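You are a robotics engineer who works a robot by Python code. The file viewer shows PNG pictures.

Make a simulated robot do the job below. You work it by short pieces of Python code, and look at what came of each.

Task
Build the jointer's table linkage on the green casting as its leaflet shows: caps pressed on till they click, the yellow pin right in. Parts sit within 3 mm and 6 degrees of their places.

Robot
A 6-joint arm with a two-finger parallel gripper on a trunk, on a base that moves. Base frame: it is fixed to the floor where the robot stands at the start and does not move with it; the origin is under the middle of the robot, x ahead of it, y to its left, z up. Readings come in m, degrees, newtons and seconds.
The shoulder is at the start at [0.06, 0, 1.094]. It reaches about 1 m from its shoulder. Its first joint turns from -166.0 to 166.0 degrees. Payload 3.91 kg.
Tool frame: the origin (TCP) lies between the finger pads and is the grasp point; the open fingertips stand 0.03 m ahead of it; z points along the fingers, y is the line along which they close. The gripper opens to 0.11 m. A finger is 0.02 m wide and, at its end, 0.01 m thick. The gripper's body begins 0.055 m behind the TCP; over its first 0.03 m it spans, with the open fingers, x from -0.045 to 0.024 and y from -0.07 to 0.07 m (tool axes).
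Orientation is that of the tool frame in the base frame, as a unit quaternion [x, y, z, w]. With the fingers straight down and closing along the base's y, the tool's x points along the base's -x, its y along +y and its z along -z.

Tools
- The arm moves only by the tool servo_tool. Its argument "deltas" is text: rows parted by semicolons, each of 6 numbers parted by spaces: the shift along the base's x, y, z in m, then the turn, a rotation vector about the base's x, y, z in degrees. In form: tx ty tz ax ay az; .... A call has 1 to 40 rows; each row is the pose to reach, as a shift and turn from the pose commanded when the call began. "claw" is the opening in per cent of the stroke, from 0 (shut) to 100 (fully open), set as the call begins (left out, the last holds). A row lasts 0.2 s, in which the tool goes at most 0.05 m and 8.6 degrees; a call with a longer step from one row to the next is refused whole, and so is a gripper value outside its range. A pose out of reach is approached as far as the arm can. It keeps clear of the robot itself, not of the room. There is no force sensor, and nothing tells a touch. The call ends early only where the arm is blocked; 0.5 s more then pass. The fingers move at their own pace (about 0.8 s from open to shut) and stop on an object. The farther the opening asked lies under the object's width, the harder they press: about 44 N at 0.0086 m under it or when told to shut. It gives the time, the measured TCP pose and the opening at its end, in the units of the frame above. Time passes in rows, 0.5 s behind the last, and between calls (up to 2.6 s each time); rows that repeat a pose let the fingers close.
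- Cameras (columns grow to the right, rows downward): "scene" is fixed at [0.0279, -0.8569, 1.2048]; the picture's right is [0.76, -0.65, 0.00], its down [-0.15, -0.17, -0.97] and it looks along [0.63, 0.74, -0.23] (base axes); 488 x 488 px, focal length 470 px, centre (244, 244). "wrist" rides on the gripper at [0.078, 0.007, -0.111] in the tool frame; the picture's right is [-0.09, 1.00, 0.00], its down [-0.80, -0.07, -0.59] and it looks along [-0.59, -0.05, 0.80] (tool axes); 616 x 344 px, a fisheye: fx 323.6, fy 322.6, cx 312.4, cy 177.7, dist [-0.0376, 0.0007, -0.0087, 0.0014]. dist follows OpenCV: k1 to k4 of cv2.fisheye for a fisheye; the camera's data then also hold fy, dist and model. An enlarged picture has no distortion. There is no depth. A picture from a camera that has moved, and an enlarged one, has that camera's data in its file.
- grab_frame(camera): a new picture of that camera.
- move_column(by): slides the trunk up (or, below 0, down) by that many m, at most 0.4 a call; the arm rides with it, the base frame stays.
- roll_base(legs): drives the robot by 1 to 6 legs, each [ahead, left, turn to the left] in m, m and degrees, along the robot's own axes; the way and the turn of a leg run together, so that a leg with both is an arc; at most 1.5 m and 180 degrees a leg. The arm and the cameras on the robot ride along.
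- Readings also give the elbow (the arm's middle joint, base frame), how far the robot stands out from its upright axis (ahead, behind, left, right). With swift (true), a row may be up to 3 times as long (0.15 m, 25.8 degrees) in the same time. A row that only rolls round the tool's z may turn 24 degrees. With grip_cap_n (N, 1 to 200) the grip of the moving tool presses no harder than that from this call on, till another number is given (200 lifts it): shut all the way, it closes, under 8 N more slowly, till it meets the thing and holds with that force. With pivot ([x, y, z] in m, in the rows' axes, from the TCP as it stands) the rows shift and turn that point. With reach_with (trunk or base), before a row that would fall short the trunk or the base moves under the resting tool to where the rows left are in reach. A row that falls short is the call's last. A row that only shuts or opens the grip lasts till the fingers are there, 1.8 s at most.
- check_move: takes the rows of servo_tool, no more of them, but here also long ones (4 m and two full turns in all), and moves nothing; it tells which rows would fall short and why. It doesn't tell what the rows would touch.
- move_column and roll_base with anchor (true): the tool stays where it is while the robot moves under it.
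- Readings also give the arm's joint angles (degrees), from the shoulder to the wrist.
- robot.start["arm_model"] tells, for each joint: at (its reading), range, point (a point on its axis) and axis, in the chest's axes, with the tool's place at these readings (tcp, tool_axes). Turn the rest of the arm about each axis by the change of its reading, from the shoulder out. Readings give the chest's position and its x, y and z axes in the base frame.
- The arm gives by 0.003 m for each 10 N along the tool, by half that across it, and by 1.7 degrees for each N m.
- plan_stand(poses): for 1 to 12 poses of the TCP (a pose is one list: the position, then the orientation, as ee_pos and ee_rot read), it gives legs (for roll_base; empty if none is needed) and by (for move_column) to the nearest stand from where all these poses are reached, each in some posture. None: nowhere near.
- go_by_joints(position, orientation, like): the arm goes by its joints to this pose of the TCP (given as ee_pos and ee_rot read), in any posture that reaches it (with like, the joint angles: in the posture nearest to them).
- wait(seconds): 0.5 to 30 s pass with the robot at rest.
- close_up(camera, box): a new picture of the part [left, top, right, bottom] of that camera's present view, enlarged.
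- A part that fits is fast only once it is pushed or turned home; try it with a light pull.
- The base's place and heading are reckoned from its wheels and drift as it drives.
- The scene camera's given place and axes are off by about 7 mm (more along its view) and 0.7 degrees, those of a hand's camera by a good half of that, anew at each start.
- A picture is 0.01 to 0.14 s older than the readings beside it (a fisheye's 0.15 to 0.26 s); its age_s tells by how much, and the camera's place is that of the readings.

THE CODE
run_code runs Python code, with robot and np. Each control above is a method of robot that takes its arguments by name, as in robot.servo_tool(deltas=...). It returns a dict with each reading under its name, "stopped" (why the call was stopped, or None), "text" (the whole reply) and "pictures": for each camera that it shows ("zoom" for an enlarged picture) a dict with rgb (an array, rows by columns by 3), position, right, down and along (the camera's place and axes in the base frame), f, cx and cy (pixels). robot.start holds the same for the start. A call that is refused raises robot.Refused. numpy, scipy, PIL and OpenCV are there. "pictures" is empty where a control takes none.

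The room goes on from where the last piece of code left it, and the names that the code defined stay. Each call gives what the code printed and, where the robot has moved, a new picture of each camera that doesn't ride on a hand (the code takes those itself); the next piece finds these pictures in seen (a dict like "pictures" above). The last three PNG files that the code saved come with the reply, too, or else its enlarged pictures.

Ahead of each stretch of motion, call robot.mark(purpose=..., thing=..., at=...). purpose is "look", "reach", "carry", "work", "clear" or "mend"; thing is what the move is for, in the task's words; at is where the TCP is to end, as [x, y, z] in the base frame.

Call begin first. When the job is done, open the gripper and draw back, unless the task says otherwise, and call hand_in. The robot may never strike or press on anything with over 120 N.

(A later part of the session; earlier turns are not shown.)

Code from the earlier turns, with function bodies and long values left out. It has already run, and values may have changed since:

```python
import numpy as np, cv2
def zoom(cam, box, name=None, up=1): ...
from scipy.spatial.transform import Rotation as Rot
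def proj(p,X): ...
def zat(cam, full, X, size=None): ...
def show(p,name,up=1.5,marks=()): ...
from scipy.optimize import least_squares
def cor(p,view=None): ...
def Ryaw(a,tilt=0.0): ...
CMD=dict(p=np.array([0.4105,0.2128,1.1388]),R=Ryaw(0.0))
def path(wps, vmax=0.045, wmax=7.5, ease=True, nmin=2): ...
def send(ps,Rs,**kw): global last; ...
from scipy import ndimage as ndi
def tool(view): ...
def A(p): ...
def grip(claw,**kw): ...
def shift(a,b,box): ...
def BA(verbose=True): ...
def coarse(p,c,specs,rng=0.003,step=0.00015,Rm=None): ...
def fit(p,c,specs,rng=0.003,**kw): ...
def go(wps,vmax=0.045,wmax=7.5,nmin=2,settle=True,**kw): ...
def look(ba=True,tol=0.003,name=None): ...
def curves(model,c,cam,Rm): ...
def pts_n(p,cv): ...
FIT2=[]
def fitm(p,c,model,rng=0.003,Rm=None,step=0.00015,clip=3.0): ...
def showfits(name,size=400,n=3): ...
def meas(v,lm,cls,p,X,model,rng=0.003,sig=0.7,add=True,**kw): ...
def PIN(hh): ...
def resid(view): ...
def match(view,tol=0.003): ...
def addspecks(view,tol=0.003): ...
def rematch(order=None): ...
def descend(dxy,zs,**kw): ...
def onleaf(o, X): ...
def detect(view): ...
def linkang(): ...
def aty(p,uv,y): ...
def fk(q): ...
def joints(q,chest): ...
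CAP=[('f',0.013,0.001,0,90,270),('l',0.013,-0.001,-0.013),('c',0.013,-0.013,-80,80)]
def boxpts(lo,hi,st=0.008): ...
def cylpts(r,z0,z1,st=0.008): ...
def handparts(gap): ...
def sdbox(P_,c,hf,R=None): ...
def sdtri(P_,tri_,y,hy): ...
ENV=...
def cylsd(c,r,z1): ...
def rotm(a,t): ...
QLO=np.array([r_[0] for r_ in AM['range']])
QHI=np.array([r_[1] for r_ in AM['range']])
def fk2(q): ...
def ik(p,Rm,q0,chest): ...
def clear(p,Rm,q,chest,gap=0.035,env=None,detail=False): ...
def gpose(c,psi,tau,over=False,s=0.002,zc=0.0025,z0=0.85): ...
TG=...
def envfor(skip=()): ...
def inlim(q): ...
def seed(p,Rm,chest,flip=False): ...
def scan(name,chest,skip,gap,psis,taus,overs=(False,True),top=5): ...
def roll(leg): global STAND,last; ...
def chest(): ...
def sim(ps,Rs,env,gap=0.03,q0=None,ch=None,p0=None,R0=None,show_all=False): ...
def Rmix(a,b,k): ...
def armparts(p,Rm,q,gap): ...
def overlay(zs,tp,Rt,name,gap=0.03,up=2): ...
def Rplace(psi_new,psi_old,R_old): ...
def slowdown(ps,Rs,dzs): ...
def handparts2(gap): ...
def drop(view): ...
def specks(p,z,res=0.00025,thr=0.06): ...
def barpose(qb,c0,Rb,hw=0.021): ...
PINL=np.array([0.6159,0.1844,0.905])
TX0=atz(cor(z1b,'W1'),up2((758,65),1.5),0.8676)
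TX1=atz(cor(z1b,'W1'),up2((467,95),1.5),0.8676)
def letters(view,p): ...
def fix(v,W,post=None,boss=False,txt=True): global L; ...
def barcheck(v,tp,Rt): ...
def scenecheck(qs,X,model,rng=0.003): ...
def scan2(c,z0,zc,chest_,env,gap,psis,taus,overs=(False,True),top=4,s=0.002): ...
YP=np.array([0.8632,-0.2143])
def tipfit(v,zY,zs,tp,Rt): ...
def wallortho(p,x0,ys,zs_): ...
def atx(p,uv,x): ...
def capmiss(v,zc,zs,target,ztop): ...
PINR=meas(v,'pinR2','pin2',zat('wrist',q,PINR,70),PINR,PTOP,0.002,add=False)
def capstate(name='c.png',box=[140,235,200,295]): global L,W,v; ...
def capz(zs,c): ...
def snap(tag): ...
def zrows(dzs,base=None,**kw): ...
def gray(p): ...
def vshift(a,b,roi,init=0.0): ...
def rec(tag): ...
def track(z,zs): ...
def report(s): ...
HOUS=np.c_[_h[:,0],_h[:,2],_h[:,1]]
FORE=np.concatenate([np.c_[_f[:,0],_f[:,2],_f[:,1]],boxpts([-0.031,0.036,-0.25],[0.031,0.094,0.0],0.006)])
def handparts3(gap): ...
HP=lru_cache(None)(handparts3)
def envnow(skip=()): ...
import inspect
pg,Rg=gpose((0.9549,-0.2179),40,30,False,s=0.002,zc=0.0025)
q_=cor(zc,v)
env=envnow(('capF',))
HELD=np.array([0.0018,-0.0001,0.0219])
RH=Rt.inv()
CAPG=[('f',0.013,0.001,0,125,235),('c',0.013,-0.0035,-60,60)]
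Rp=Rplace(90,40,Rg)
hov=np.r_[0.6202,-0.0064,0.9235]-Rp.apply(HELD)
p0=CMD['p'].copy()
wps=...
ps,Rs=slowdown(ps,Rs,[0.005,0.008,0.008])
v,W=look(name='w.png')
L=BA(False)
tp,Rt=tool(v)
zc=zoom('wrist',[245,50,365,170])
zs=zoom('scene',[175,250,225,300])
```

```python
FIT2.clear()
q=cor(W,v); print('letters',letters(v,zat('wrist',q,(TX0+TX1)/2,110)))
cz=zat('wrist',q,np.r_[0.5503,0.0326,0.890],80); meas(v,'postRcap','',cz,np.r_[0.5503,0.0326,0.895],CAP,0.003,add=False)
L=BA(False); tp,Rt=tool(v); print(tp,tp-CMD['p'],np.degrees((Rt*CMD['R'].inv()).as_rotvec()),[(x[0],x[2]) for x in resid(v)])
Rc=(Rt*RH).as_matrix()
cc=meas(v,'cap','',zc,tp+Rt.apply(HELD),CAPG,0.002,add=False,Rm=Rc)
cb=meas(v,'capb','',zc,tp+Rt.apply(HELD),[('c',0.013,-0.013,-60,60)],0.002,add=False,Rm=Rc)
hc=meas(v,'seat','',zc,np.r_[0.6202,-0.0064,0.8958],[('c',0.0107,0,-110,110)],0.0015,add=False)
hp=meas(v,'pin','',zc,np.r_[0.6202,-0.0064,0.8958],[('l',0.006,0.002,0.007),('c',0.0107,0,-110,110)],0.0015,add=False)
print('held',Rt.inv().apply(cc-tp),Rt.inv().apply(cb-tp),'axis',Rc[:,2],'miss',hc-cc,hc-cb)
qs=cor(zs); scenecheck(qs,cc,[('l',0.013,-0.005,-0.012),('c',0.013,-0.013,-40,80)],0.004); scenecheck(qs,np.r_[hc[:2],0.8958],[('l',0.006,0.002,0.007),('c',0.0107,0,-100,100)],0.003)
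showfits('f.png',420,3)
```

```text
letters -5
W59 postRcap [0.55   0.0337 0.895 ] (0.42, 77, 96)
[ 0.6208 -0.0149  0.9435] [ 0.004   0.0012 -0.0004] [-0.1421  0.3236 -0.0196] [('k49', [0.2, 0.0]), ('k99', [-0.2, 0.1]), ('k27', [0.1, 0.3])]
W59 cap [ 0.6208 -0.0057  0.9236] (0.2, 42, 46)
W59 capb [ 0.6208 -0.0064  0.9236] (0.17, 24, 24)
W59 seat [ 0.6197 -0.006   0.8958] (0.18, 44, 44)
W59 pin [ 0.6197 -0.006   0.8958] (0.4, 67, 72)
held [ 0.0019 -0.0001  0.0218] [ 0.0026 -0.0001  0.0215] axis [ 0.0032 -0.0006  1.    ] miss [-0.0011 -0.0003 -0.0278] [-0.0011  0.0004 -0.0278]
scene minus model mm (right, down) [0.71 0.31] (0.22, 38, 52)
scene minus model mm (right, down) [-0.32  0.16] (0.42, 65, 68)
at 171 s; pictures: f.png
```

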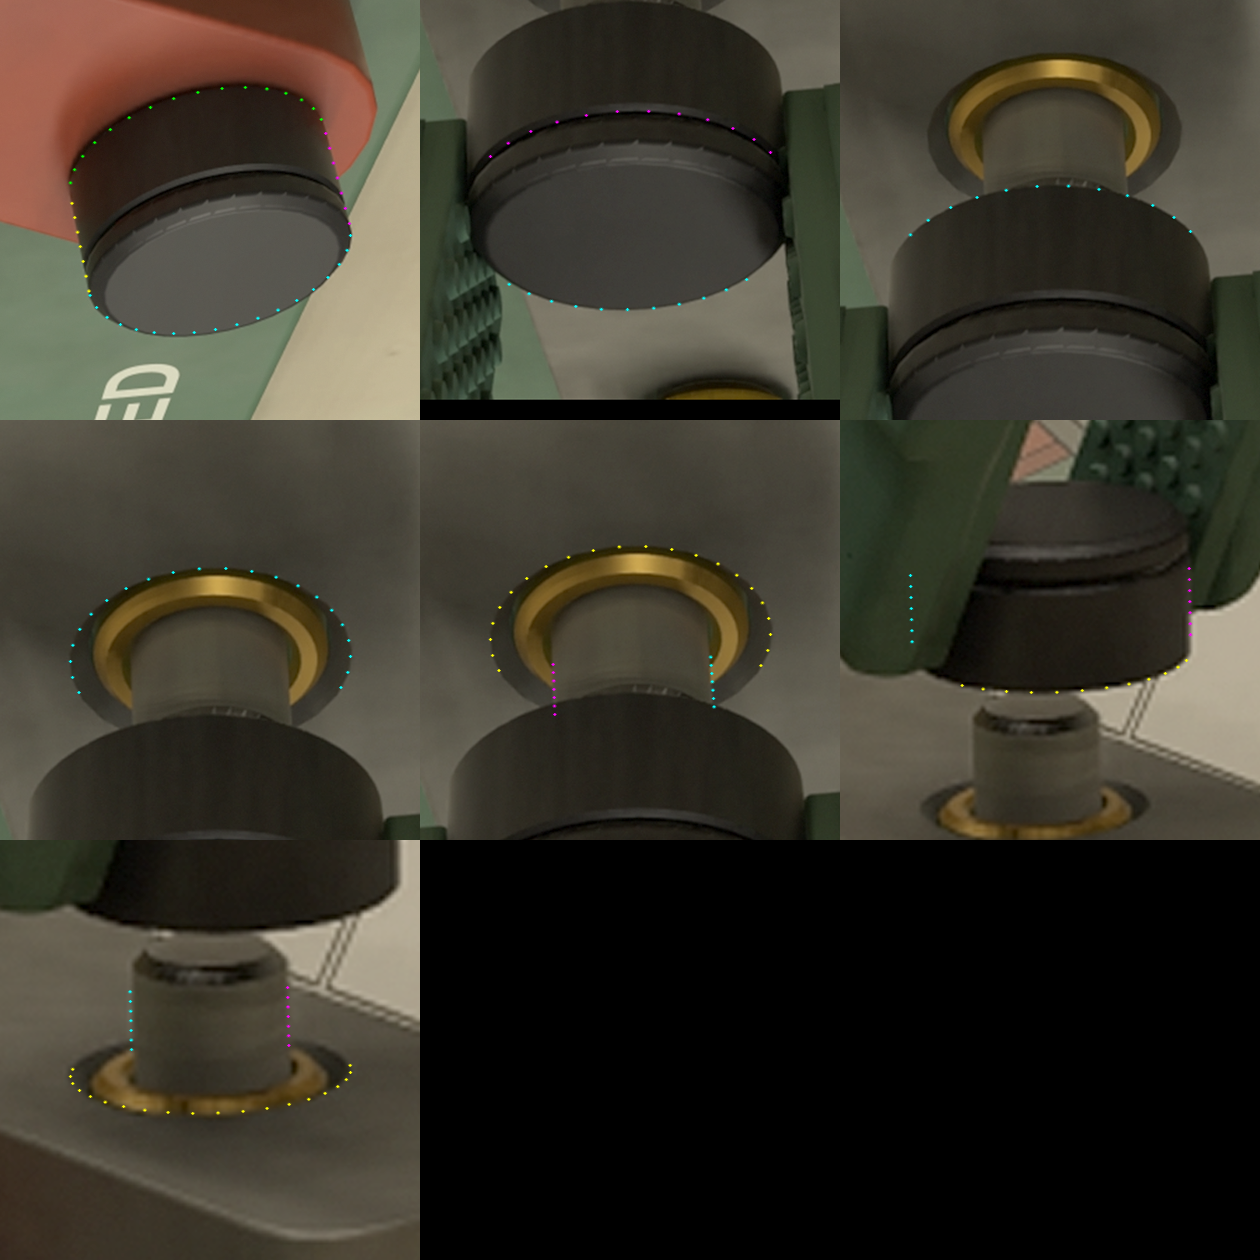

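```python
def grads(p):
    f_=np.sqrt(p['rgb'].astype(np.float32)+4)*20; im=ndi.gaussian_filter(f_,(1.2,1.2,0)); return np.gradient(im,axis=1),np.gradient(im,axis=0)
def jointfit(items,d0,R0,tiltprior=0.05,srs=(6,4,3,2.5),clip=3.0):
    # items: (pic, origin, model); body origin = origin + d
    x=np.r_[d0,0,0]; G=[grads(p) for p,_,_ in items]
    for sr in srs:
        Rm=Rot.from_rotvec([x[3],x[4],0]).as_matrix()@R0; dat=[]
        for (p,o,M),(gx,gy) in zip(items,G):
            c=o+x[:3]; X,N=pts_n(p,curves(M,c,np.array(p['position']),Rm)); uv=proj(p,X); t=np.arange(-sr,sr+0.01,0.2); Q=(uv[:,None]+N[:,None]*t[None,:,None]).astype(np.float32)
            g_=np.linalg.norm(cv2.remap(gx,Q[...,0],Q[...,1],cv2.INTER_CUBIC)*N[:,None,0,None]+cv2.remap(gy,Q[...,0],Q[...,1],cv2.INTER_CUBIC)*N[:,None,1,None],axis=2)
            j=g_.argmax(1); g=g_.max(1); w=((j>0)&(j<len(t)-1)&(g>0.8))*np.minimum(1,g/clip); dat.append((p,o,(X-c)@Rm,uv+N*t[j][:,None],N,w))
        def fn(x):
            Rm=Rot.from_rotvec([x[3],x[4],0]).as_matrix()@R0
            return np.r_[np.concatenate([((proj(p,o+x[:3]+Xb@Rm.T)-U)*N).sum(1)*w for p,o,Xb,U,N,w in dat]),x[3:]/tiltprior]
        s=least_squares(fn,x,x_scale=[1e-4]*3+[0.01]*2,loss='cauchy',f_scale=0.7); x=s.x
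    Rm=Rot.from_rotvec([x[3],x[4],0]).as_matrix()@R0
    for p,o,M in items: FIT2.append((p,curves(M,o+x[:3],np.array(p['position']),Rm)))
    r=fn(x); print('d mm',(x[:3]*1000).round(2),'axis',Rm[:,2].round(4),'bottom',((x[:3]-Rm[:,2]*0.013)*1000).round(2),'res',np.median(np.abs(r[r!=0])).round(2),(r!=0).sum(),len(r))
    return x[:3],Rm
SEAT=[('l',0.006,0.002,0.007),('c',0.0107,0,-100,100)]
hs,st=fitm(qs,np.r_[hc[:2],0.8958],SEAT,0.002); print(hs,st); FIT2.clear()
CW=[('f',0.013,0.001,0,125,235),('c',0.013,-0.013,-70,70),('c',0.013,-0.0035,-60,60)]
CS=[('l',0.013,-0.005,-0.012),('c',0.013,-0.013,-40,80),('c',0.013,-0.0035,-20,70)]
for cw in (CW,CW[:2]):
    d,Rm=jointfit([(cor(zc,v),hc,cw),(qs,hs,CS)],(cc+cb)/2-hc+[0,-0.0005,0],Rc)
showfits('f.png',600,2)
```

```text
[ 0.6191 -0.0063  0.8958] (0.41, 65, 68)
d mm [ 1.03 -0.79 28.12] axis [ 0.0021 -0.026   0.9997] bottom [ 1.01 -0.45 15.12] res 0.39 130 146
d mm [ 1.04 -0.75 28.1 ] axis [ 0.003  -0.0255  0.9997] bottom [ 1.01 -0.42 15.11] res 0.41 109 122
at 171 s; pictures: f.png
```

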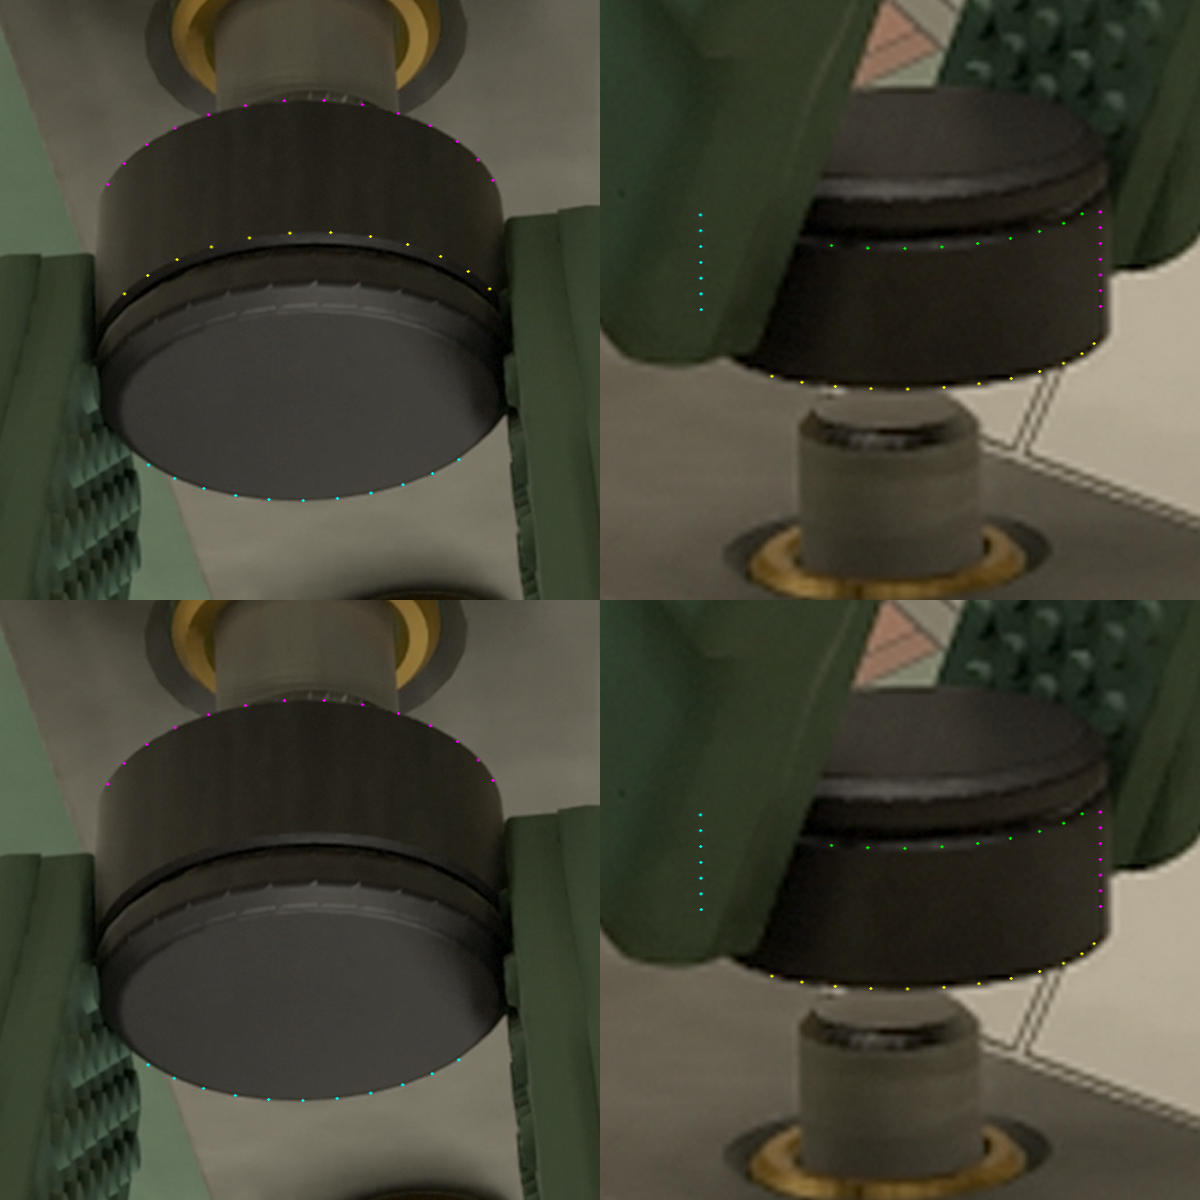

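```python
def edgeoff(p,c,M,Rm=np.eye(3),sr=14):
    gx,gy=grads(p); out=[]
    for o in curves(M,c,np.array(p['position']),Rm):
        X,N=pts_n(p,[o]); uv=proj(p,X); uc=proj(p,c-Rm[:,2]*0.006); N=N*np.sign(((uv-uc)*N).sum(1))[:,None]; t=np.arange(-sr,sr+0.01,0.2); Q=(uv[:,None]+N[:,None]*t[None,:,None]).astype(np.float32)
        g_=np.linalg.norm(cv2.remap(gx,Q[...,0],Q[...,1],cv2.INTER_CUBIC)*N[:,None,0,None]+cv2.remap(gy,Q[...,0],Q[...,1],cv2.INTER_CUBIC)*N[:,None,1,None],axis=2)
        s_=np.dot(c-p['position'],p['along'])/p['f']*1000; out.append(round(float(t[g_.mean(0).argmax()]*s_),2))
    return out
z1=cor(zat('scene',cor(seen['scene']),np.r_[0.5503,0.0326,0.890],50))
c1,st=fitm(z1,np.r_[0.5503,0.0326,0.895],CAP,0.003); print(c1,st,edgeoff(z1,c1,[('l',0.013,-0.005,-0.011)],sr=6))
z2=cor(cz,v); c2,st=fitm(z2,np.r_[0.5503,0.0326,0.895],CAP,0.003); print(c2,st,edgeoff(z2,c2,[('l',0.013,-0.005,-0.011),('f',0.013,0.001,0,150,210),('c',0.013,-0.013,-30,30)],sr=6))
print('held cap scene',edgeoff(qs,hs+d,[('l',0.013,-0.005,-0.011),('c',0.013,-0.013,-30,30)],Rm,sr=8),'pin',edgeoff(qs,hs,[('l',0.006,0.002,0.007)],sr=6))
print('held cap wrist',edgeoff(cor(zc,v),hc+d,[('l',0.013,-0.009,-0.012),('f',0.013,0.001,0,150,210),('c',0.013,-0.013,-30,30)],Rm,sr=8),'pin',edgeoff(cor(zc,v),hc,[('l',0.006,0.002,0.006)],sr=6))
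showfits('f.png',600,2)
```

```text
[0.5509 0.0339 0.895 ] (0.6, 70, 96) [-0.05, -0.19]
[0.55   0.0337 0.895 ] (0.42, 77, 96) [0.02, 0.02, 0.38, 0.53]
held cap scene [-1.86, 0.6, 0.05] pin [-0.23, 0.0]
held cap wrist [0.5, 0.06, 0.02, -0.02] pin [-0.13, 0.15]
at 171 s; pictures: f.png
```

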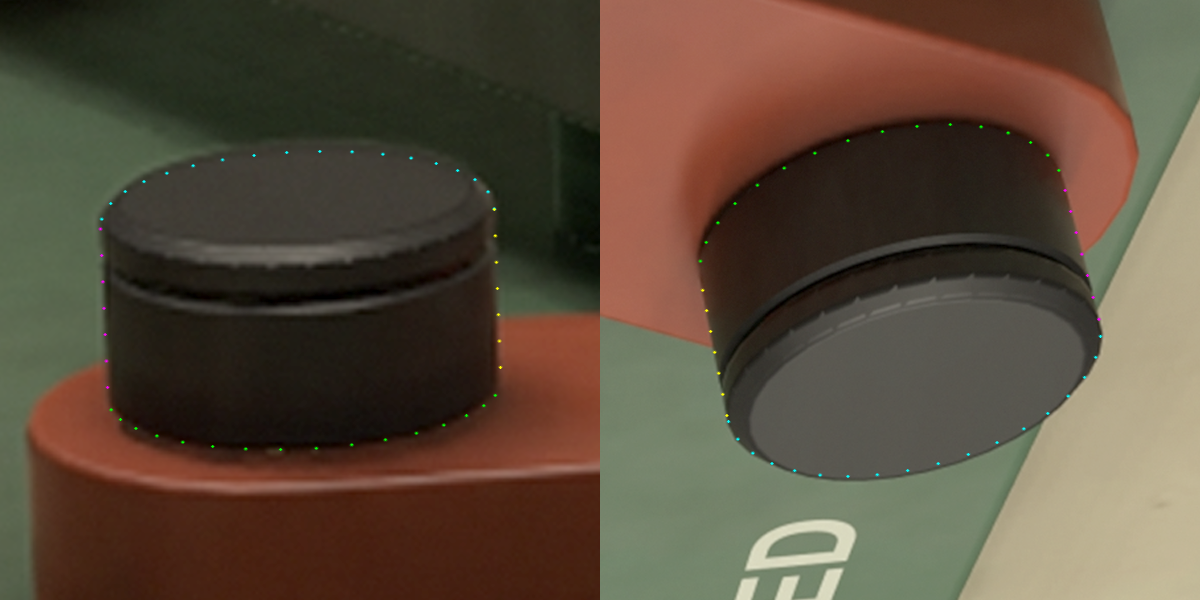

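```python
for H in (0.0135,0.014):
    M=[('f',0.013,0.001,0,90,270),('l',0.013,-0.005,-0.012),('c',0.013,-H,-80,80)]
    c2,st=fitm(z2,np.r_[0.5503,0.0326,0.882+H],M,0.003); print(H,c2,st,edgeoff(z2,c2,[('l',0.013,-0.005,-0.011),('f',0.013,0.001,0,150,210),('c',0.013,-H,-30,30)],sr=6))
    c1,st=fitm(z1,np.r_[0.5503,0.0326,0.882+H],M,0.003); print(H,c1,st,edgeoff(z1,c1,[('l',0.013,-0.005,-0.011),('f',0.013,0.001,0,150,210),('c',0.013,-H,-30,30)],sr=6))
FIT2.clear()
H=0.014
CW=[('f',0.013,0.001,0,125,235),('c',0.013,-H,-70,70)]
CS=[('l',0.013,-0.005,-0.012,(1,)),('l',0.013,-0.0055,-0.0125,(1,)),('c',0.013,-H,-40,80)]
d,Rm=jointfit([(cor(zc,v),hc,CW),(qs,hs,CS)],np.array([0.001,-0.0012,0.029]),Rc,tiltprior=0.02); print((d-Rm[:,2]*H)*1000)
showfits('f.png',600,2)
```

```text
0.0135 [0.5503 0.0329 0.8955] (0.42, 79, 96) [-0.02, -0.06, 0.36, 0.02]
0.0135 [0.5508 0.0339 0.8955] (0.45, 82, 96) [-0.09, -0.14, 0.55, 0.09]
0.014 [0.5504 0.0328 0.896 ] (0.53, 85, 96) [-0.02, -0.08, -0.02, -0.04]
0.014 [0.5507 0.0337 0.896 ] (0.42, 85, 96) [-0.09, -0.14, 0.14, 0.05]
d mm [ 1.4  -0.44 28.64] axis [0.003  0.0307 0.9995] bottom [ 1.36 -0.84 15.64] res 0.68 91 104
[ 1.3557 -0.8659 14.6432]
at 171 s; pictures: f.png
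```

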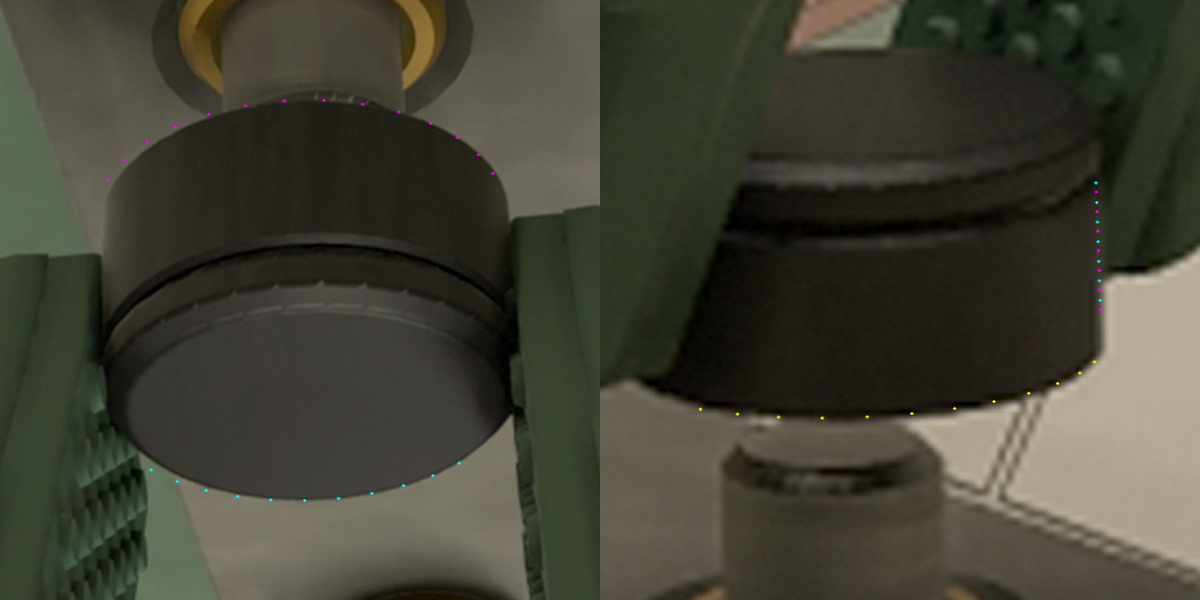

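```python
zs0,zc0,tp0,cmd0=zs,zc,tp.copy(),CMD['p'].copy()
descend((-0.00105,0.0009),[0.002,0.004,0.007,0.010,0.0125,0.0140,0.0145])
v,W=look(); L=BA(False); tp,Rt=tool(v); print(tp,tp-CMD['p'],np.degrees((Rt*CMD['R'].inv()).as_rotvec()))
zc=zoom('wrist',[245,50,365,170]); show(zc,'c.png',1.2)
zs=zoom('scene',[175,250,225,300]); show(zs,'z.png',1.8)
qs=cor(zs); FIT2.clear()
CS=[('l',0.013,-0.005,-0.012,(1,)),('c',0.013,-H,-40,80)]
cs,st=fitm(qs,hs+[0,0,0.0142],CS,0.002); s_=np.dot(hs-qs['position'],qs['along'])/qs['f']*1000; print('scene cap vs seated (right,down) mm',(proj(qs,cs)-proj(qs,hs+[0,0,0.014]))*s_,st)
print('cap shift in wrist',vshift(zc0,zc,(200,330,380,500)))
```

```text
t 173.0 cmd [ 0.6158 -0.0152  0.9294] err mm [ 3.8  0.1 -0.6] rot [0.25 0.06 0.1 ] gap 0.0243 trunk [-0.51, 0.03] q [-9.7, 34.8, 0.0, 118.6, 58.0, 36.0, -131.2]
W60 specks (4, 4, array([-1. ,  1.8]))
[ 0.6197 -0.0144  0.9294] [0.004  0.0008 0.    ] [ 0.3053  0.1432 -0.0451]
scene cap vs seated (right,down) mm [-0.1233  0.9415] (0.27, 24, 38)
cap shift in wrist (np.float32(-0.04055786), np.float32(0.1031189), 0.9747425091970279)
at 173 s; pictures: scene, c.png, z.png
```

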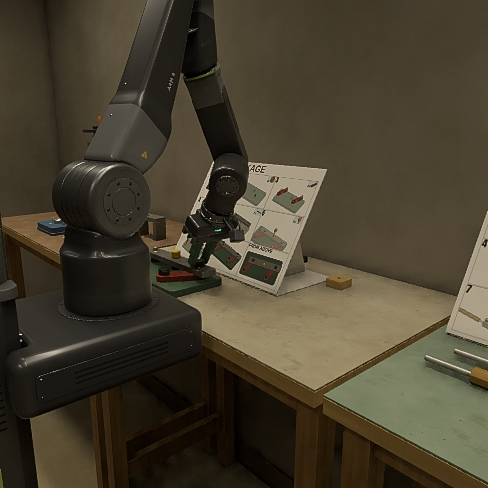

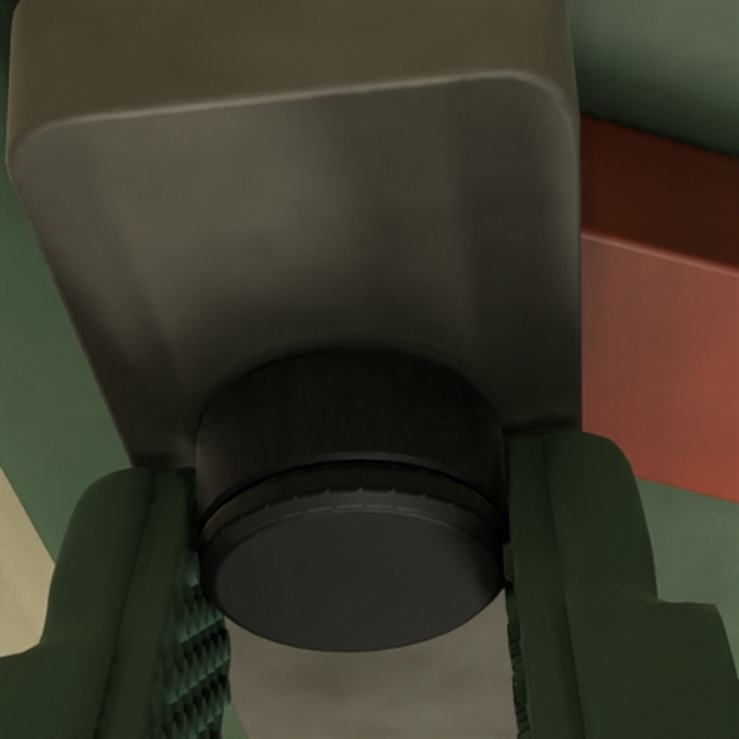

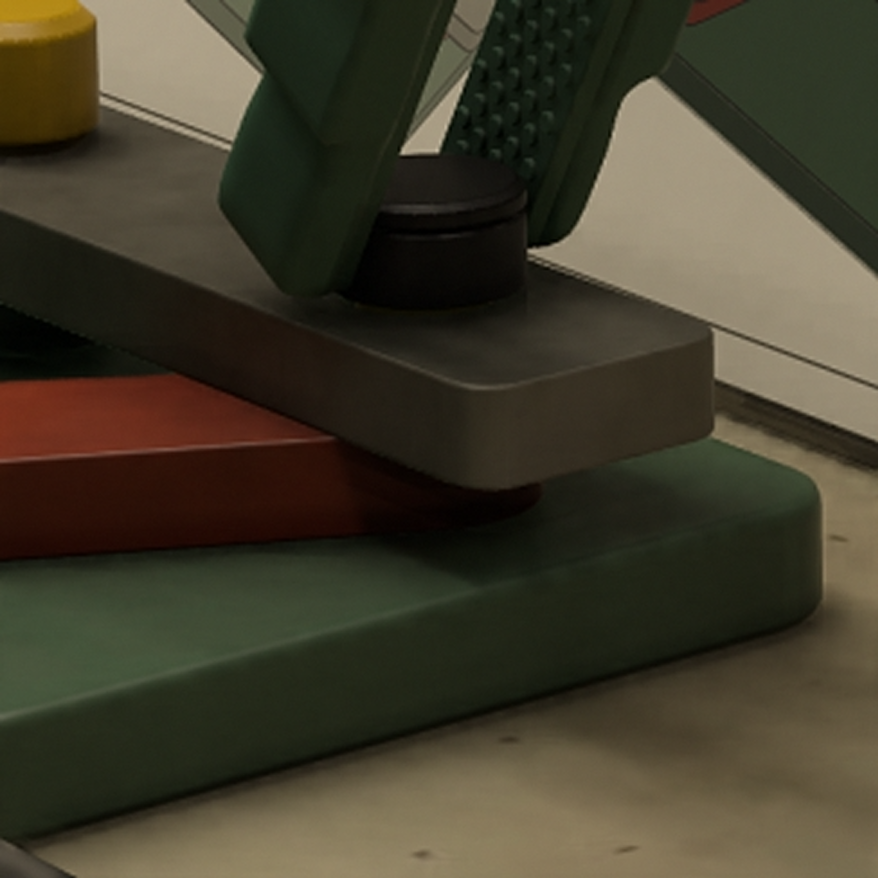

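```python
pn=CMD['p'].copy(); zsA,zcA=zs,zc
robot.mark(purpose='work',thing='press the second black cap till it clicks',at=[float(x) for x in tp])
dv=np.array([0,0.25,-1.0])
def prow(ds,**kw): return send([pn+dv*x for x in ds],[CMD['R']]*len(ds),**kw)
prow([0.002,0.005,0.008,0.008,0.008])
zsP=zoom('scene',[175,250,225,300]); zcP=zoom('wrist',[245,50,365,170])
print('pressed: cap in scene px',vshift(zsA,zsP,(222,100,280,150)),'finger',vshift(zsA,zsP,(130,40,200,150)),'cap in wrist',vshift(zcA,zcP,(200,330,380,500)),'bar in wrist',vshift(zcA,zcP,(30,40,460,200)))
show(zsP,'z.png',1.8); show(zcP,'c.png',1.2)
```

```text
t 174.1 cmd [ 0.6158 -0.0132  0.9214] err mm [ 3.9 -1.5  6.8] rot [ 0.67 -0.16 -0.04] gap 0.0243 trunk [-0.51, 0.03] q [-9.4, 35.3, 0.0, 118.5, 58.9, 36.0, -132.4]
pressed: cap in scene px (np.float32(-2.0908813), np.float32(4.6207047), 0.9781657979067354) finger (np.float32(-0.7765808), np.float32(4.810192), 0.996583049349909) cap in wrist (np.float32(-0.06541443), np.float32(1.1332703), 0.9953818303668857) bar in wrist (np.float32(5.5841713), np.float32(9.0856285), 0.990121078634921)
at 174 s; pictures: scene, z.png, c.png
```

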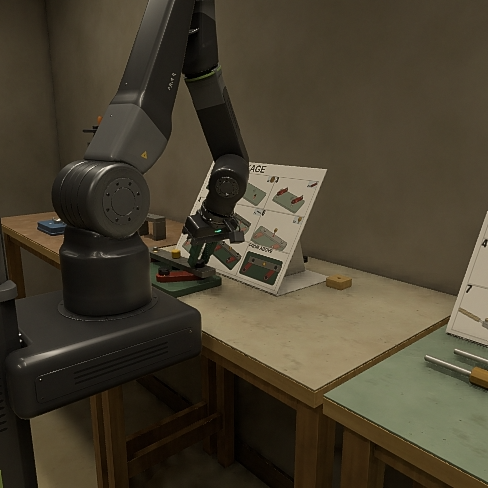

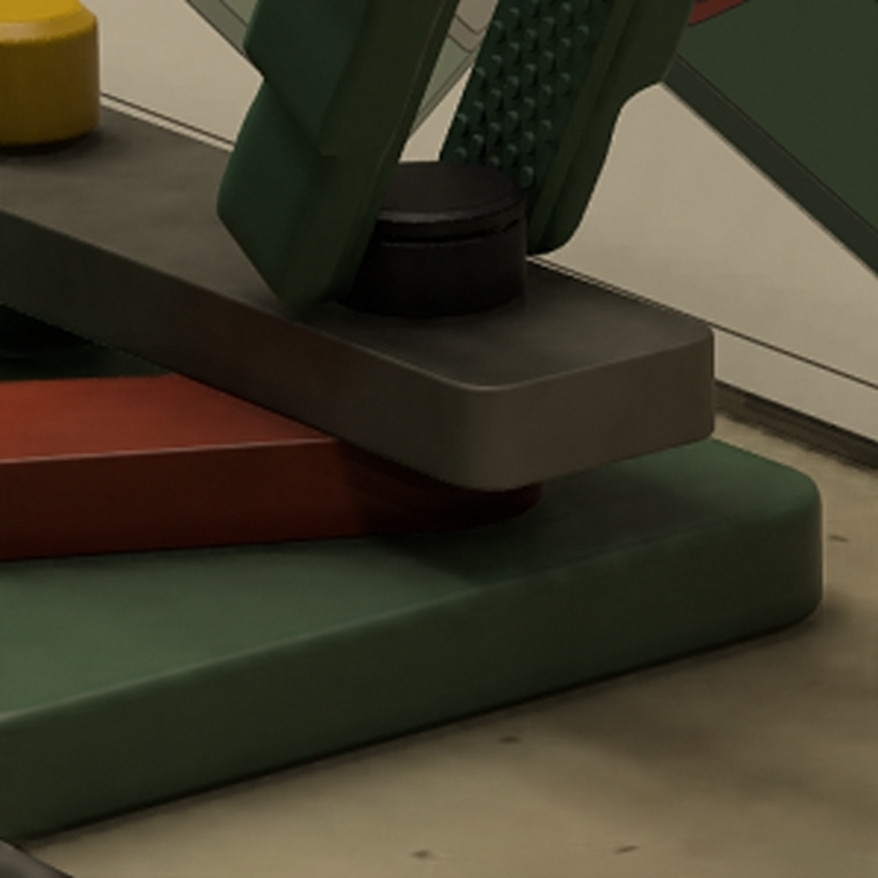

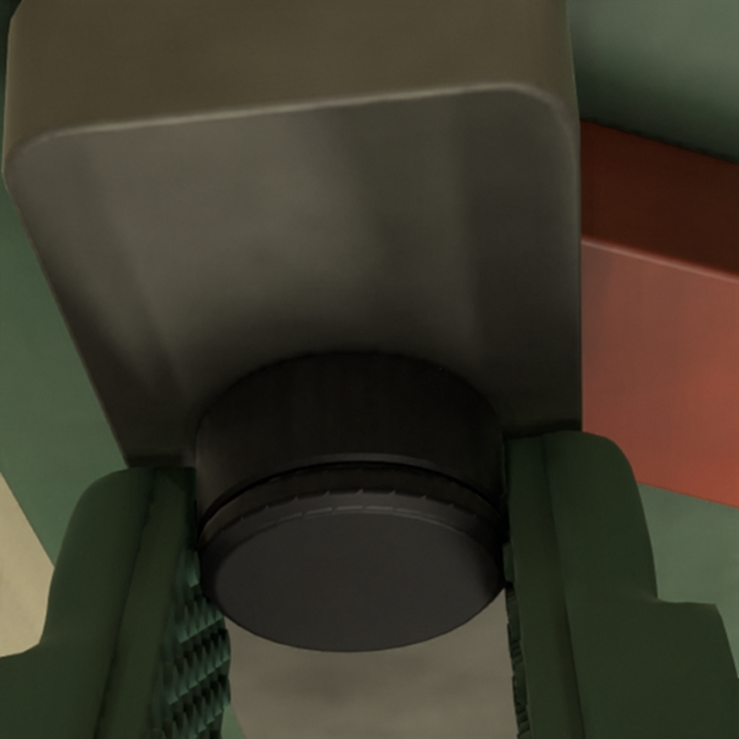

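```python
prow([0.009,0.009,0.0065,0.004,0.0022,0.001,0.0002,-0.0006,-0.0006])
zsQ=zoom('scene',[175,250,225,300]); zcQ=zoom('wrist',[245,50,365,170])
print('pull vs pressed: cap in scene px',vshift(zsP,zsQ,(222,104,280,154)),'finger',vshift(zsP,zsQ,(130,40,200,150)),'cap in wrist',vshift(zcP,zcQ,(200,330,380,500)),'bar in wrist',vshift(zcP,zcQ,(30,40,460,200)), 'bar scene',vshift(zsP,zsQ,(230,190,400,280)))
show(zsQ,'z.png',1.8)
```

```text
t 176.0 cmd [ 0.6158 -0.0153  0.93  ] err mm [ 3.9  0.9 -1.7] rot [0.41 0.02 0.26] gap 0.0243 trunk [-0.51, 0.03] q [-9.7, 34.9, 0.0, 118.7, 58.5, 35.8, -131.8]
pull vs pressed: cap in scene px (np.float32(0.049301147), np.float32(-0.9038162), 0.9787687152644718) finger (np.float32(-0.30908203), np.float32(-0.21530914), 0.9983954594497823) cap in wrist (np.float32(-0.38290405), np.float32(0.6950989), 0.9922589631629168) bar in wrist (np.float32(-3.7268028), np.float32(-1.6964874), 0.9936605574569819) bar scene (np.float32(-0.1298523), np.float32(-0.058624268), 0.998584970584966)
at 176 s; pictures: scene, z.png
```

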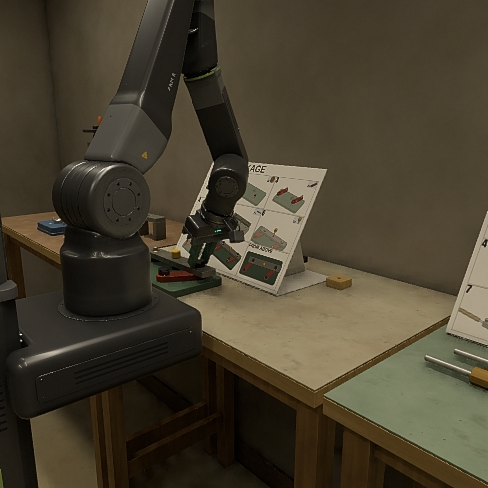

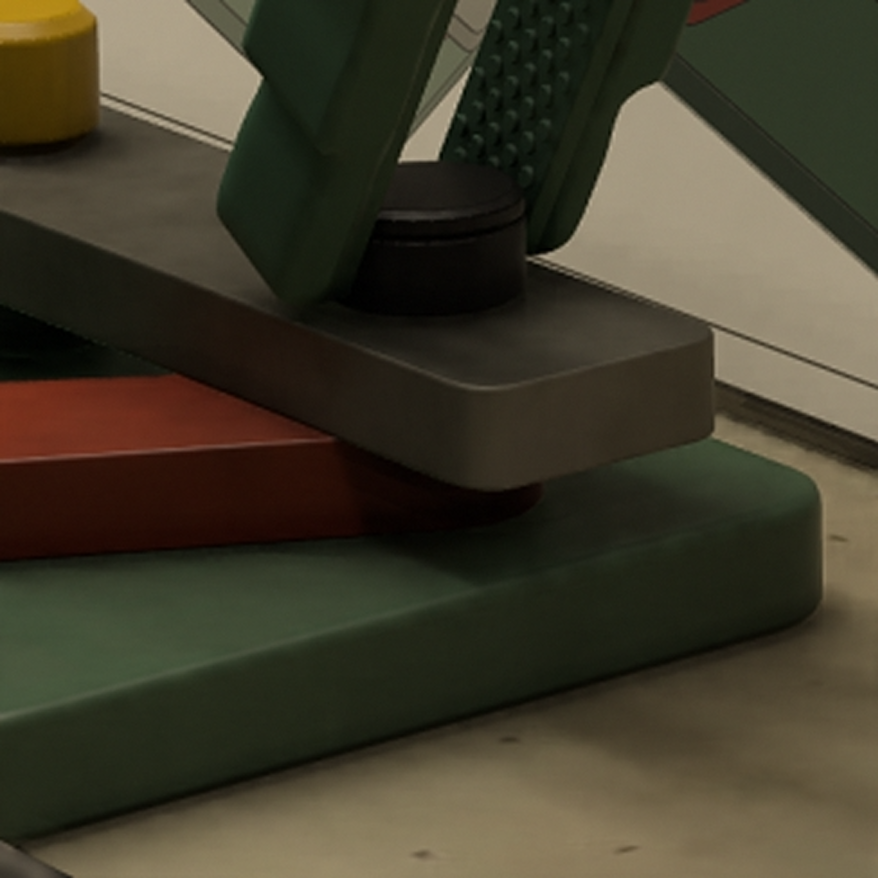

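```python
robot.mark(purpose='clear',thing='second black cap on the right link pin',at=[float(x) for x in CMD['p']+[0,0,0.05]])
zbQ=zoom('scene',[175,200,235,260])
grip(35)
zsR=zoom('scene',[175,250,225,300]); zcR=zoom('wrist',[245,50,365,170]); zbR=zoom('scene',[175,200,235,260])
print('hand body in scene px',vshift(zbQ,zbR,(150,100,400,260)),'bar in wrist',vshift(zcQ,zcR,(30,40,460,200)),'cap in wrist',vshift(zcQ,zcR,(200,330,380,500)))
v,W=look(); L=BA(False); tp,Rt=tool(v); print(tp,tp-CMD['p'])
show(zsR,'z.png',1.8); show(zbR,'b.png',1)
```

```text
t 176.8 cmd [ 0.6158 -0.0153  0.93  ] err mm [ 4.1  0.3 -1.7] rot [-0.08  0.23  0.06] gap 0.0387 trunk [-0.51, 0.03] q [-9.9, 34.9, 0.0, 118.6, 57.7, 35.7, -130.6]
hand body in scene px (np.float32(2.7775726), np.float32(-2.282875), 0.9896826241798119) bar in wrist (np.float32(20.714584), np.float32(4.9907875), 0.7673579257984791) cap in wrist (np.float32(3.5791168), np.float32(4.0616455), 0.989734685347257)
W61 specks (5, 5, array([0.6, 1.8]))
[ 0.6196 -0.0151  0.9288] [ 0.0038  0.0002 -0.0012]
at 177 s; pictures: scene, z.png, b.png
```

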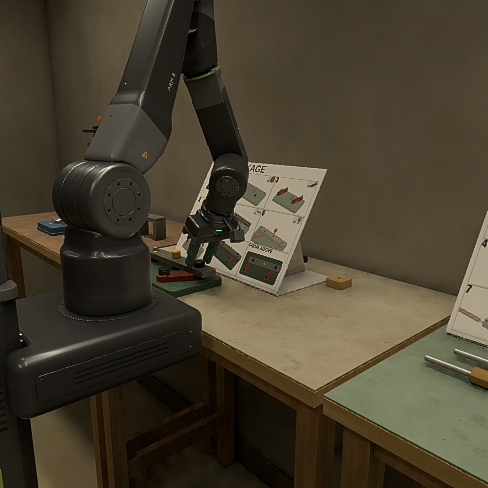

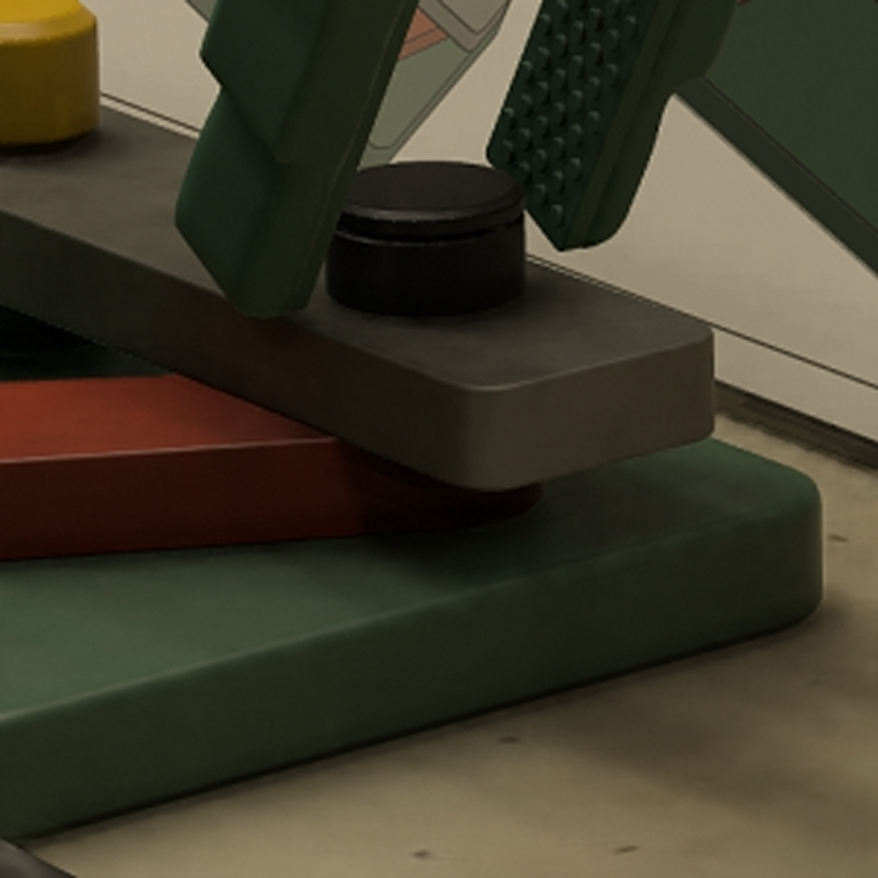

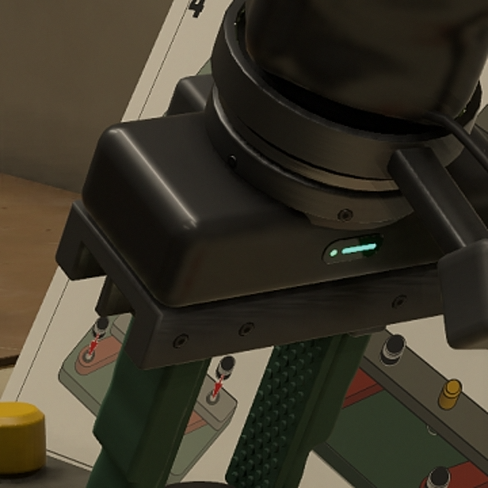

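```python
robot.mark(purpose='work',thing='light pull on the second black cap',at=[float(x) for x in tp])
grip(0)
zsG=zoom('scene',[175,250,225,300]); zcG=zoom('wrist',[245,50,365,170]); zbG=zoom('scene',[175,200,235,260])
prow([-0.0013,-0.002,-0.002])
zsH=zoom('scene',[175,250,225,300]); zcH=zoom('wrist',[245,50,365,170]); zbH=zoom('scene',[175,200,235,260])
print('regrip vs open: cap',vshift(zsR,zsG,(222,104,280,154)))
print('pull vs regrip: cap in scene px',vshift(zsG,zsH,(222,104,280,154)),'finger',vshift(zsG,zsH,(130,40,200,150)),'body',vshift(zbG,zbH,(150,100,400,260)),'cap in wrist',vshift(zcG,zcH,(200,330,380,500)),'bar scene',vshift(zsG,zsH,(230,190,400,280)))
show(zsH,'z.png',1.8)
```

```text
t 177.6 cmd [ 0.6158 -0.0153  0.93  ] err mm [ 3.3 -1.  -1.1] rot [-0.    0.36 -0.07] gap 0.0246 trunk [-0.51, 0.03] q [-9.8, 34.9, 0.0, 118.6, 57.6, 35.8, -130.6]
t 178.5 cmd [ 0.6158 -0.0157  0.9314] err mm [ 3.6 -0.2 -2.5] rot [0.08 0.23 0.06] gap 0.0246 trunk [-0.51, 0.03] q [-9.9, 34.9, 0.0, 118.6, 57.7, 35.8, -130.7]
regrip vs open: cap (np.float32(-0.16789246), np.float32(-0.13884735), 0.9822234756906043)
pull vs regrip: cap in scene px (np.float32(-1.0665588), np.float32(-0.5482559), 0.9808961422458163) finger (np.float32(-0.47625732), np.float32(-0.49348068), 0.9988054374867773) body (np.float32(-0.77679443), np.float32(-0.90618896), 0.9965589395535343) cap in wrist (np.float32(0.08843994), np.float32(0.08352661), 0.9978958331144859) bar scene (np.float32(-0.008041382), np.float32(-0.5354004), 0.9977058592617468)
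at 178 s; pictures: scene, z.png
```

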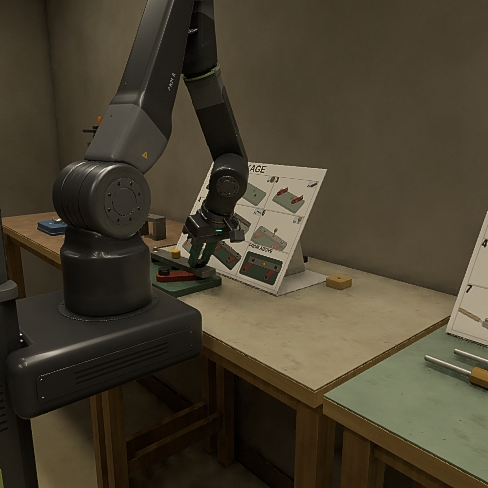

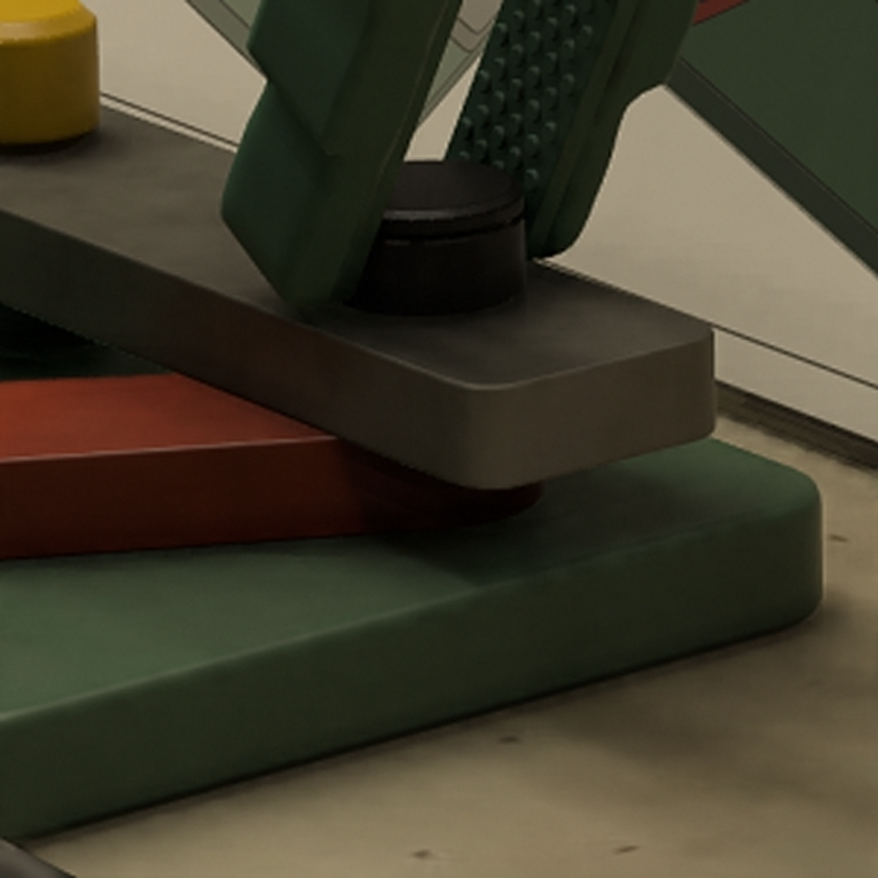

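```python
TG.pop('capF',None); TG.pop('D',None); TG.pop('C',None)
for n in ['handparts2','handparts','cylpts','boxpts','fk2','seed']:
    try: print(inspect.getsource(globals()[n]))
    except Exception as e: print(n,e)
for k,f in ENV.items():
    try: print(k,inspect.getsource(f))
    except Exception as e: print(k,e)
print('HOUS',HOUS.min(0),HOUS.max(0),len(HOUS),'FORE',FORE.min(0),FORE.max(0),len(FORE))
for k,P_ in HP(0.036).items(): print(k,P_.min(0),P_.max(0),len(P_))
print(QLO,QHI)
```

```text
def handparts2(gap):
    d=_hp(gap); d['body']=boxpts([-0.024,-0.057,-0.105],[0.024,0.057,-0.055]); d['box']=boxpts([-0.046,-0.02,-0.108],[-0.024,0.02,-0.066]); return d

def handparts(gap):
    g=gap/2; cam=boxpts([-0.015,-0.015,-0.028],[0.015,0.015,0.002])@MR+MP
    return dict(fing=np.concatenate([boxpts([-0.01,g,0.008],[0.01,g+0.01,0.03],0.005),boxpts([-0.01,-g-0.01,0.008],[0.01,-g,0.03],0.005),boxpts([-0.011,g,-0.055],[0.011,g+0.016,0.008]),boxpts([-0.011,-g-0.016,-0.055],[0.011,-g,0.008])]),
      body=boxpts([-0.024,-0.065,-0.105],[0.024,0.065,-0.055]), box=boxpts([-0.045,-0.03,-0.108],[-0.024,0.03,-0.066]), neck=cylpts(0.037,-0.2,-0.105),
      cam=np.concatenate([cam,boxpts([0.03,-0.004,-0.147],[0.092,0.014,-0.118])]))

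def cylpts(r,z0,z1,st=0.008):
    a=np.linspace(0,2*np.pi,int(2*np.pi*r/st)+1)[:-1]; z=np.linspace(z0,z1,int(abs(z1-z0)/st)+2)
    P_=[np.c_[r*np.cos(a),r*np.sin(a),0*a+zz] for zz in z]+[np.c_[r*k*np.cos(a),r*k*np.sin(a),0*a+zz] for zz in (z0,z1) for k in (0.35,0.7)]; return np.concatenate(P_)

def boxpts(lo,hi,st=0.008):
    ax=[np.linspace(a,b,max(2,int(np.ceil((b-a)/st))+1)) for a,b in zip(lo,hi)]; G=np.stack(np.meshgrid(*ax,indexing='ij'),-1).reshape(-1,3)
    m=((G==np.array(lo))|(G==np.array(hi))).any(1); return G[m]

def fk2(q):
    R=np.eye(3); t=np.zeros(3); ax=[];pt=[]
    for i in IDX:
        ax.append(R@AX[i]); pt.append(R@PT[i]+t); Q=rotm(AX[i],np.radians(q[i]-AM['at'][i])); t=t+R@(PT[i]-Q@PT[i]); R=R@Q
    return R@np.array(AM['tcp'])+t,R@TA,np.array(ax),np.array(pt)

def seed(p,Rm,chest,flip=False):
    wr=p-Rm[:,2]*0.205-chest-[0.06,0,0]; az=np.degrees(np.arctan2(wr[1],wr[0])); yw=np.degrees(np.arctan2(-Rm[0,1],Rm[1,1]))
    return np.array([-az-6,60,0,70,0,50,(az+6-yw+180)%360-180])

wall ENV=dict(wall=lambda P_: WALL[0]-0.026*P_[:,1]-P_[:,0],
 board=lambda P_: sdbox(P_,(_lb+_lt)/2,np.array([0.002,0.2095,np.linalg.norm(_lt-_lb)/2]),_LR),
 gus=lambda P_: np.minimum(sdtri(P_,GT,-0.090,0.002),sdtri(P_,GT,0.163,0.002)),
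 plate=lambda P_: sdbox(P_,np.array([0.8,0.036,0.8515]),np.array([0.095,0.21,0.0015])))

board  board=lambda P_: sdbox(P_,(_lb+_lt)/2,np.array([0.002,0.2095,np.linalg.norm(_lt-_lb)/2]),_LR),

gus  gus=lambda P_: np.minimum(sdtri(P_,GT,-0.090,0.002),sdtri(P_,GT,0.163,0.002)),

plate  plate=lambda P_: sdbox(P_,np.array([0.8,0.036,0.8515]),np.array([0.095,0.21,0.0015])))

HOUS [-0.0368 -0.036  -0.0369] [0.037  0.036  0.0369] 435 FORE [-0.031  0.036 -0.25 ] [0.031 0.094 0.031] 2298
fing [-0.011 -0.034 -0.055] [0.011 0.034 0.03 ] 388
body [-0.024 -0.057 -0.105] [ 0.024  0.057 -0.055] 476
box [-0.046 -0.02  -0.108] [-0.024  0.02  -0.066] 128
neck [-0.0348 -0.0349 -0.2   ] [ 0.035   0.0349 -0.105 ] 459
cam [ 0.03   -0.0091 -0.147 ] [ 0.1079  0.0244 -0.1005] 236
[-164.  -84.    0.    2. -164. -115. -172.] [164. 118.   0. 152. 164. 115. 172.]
at 178 s; pictures: none, as the robot has not moved
```

```python
def envat(ch,skip=()):
    e=dict(ENV); e['block']=lambda P_: sdbox(P_,np.r_[YP,0.86],np.array([0.023,0.023,0.01])); e['ypin']=cylsd(np.array([0.618,0.089]),0.012,0.916)
    for k,c in TG.items():
        if k not in skip: e[k]=cylsd(c,0.013,0.864)
    e['shelf']=lambda P_: sdbox(P_,ch+[0.03,0,-0.225],np.array([0.14,0.115,0.045])); e['armbase']=cylsd(ch+[0.06,0,0],0.085,ch[2]+0.076); return e
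def vpose(c,psi,tau,back=0.003,zt=0.004):
    R=Ryaw(psi,-tau); M=R.as_matrix(); f_=np.array([np.cos(np.radians(psi)),np.sin(np.radians(psi)),0])
    low=0.01*abs(np.sin(np.radians(tau)))
    return np.r_[c[0],c[1],0.85+zt+low]-f_*back-M@[0,0,0.03],R
import time; t0=time.time()
for k in ('capH','capI'):
  for bx,by in ((0.285,-0.13),(0.297,-0.13),(0.297,-0.05),(0.297,0.0),(0.297,0.05)):
    ch=np.array([bx,by,1.1246]); e=envat(ch,(k,)); e={a:e[a] for a in ('wall','board','gus')}; out=[]
    for psi in (-12,-6,0,6,12):
        for tau in (-3,-1.5,0,1.5):
            p,R=vpose(TG[k],psi,tau); Rm=R.as_matrix(); q,ok=ik(p,Rm,seed(p,Rm,ch),ch)
            c=clear(p,Rm,q,ch,0.036,e,True); out.append((c[0][1]+0.1*c[1][1],psi,tau,c,q.round(0)))
    out.sort(key=lambda o:-o[0]); print(k,bx,by,out[0][1:]); 
print(time.time()-t0)
```

```text
capH 0.285 -0.13 (0, -1.5, [('fore/board', 0), ('hous/wall', 4), ('box/wall', 4)], array([-16.,  64.,   0.,  65.,   0.,  52.,  16.]))
capH 0.297 -0.13 (-6, -1.5, [('fore/board', 0), ('box/wall', 3), ('hous/wall', 4)], array([-16.,  63.,   0.,  67.,   1.,  51.,  22.]))
capH 0.297 -0.05 (0, -1.5, [('box/wall', 4), ('fore/board', 7), ('hous/wall', 7)], array([-9., 63.,  0., 70.,  0., 49.,  9.]))
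capH 0.297 0.0 (0, 0, [('box/wall', 8), ('fore/board', 8), ('hous/wall', 16)], array([-4., 62.,  0., 71., -0., 47.,  4.]))
capH 0.297 0.05 (0, 1.5, [('fore/board', 9), ('box/wall', 10), ('hous/wall', 22)], array([ 1., 62.,  0., 71., -0., 45., -1.]))
capI 0.285 -0.13 (0, 1.5, [('fore/board', -2), ('box/wall', 7), ('hous/wall', 9)], array([-23.,  65.,   0.,  64.,  -1.,  50.,  23.]))
capI 0.297 -0.13 (6, 1.5, [('fore/board', -1), ('box/wall', 6), ('hous/wall', 9)], array([-23.,  64.,   0.,  66.,  -1.,  48.,  17.]))
capI 0.297 -0.05 (0, -1.5, [('hous/wall', 0), ('box/wall', 1), ('fore/board', 2)], array([-16.,  63.,   0.,  67.,   0.,  51.,  15.]))
capI 0.297 0.0 (0, 0, [('fore/board', 2), ('box/wall', 4), ('hous/wall', 8)], array([-11.,  62.,   0.,  70.,  -0.,  48.,  11.]))
capI 0.297 0.05 (0, 0, [('box/wall', 4), ('fore/board', 7), ('hous/wall', 11)], array([-6., 62.,  0., 71., -0., 47.,  6.]))
1.4512674808502197
at 178 s; pictures: none, as the robot has not moved
```

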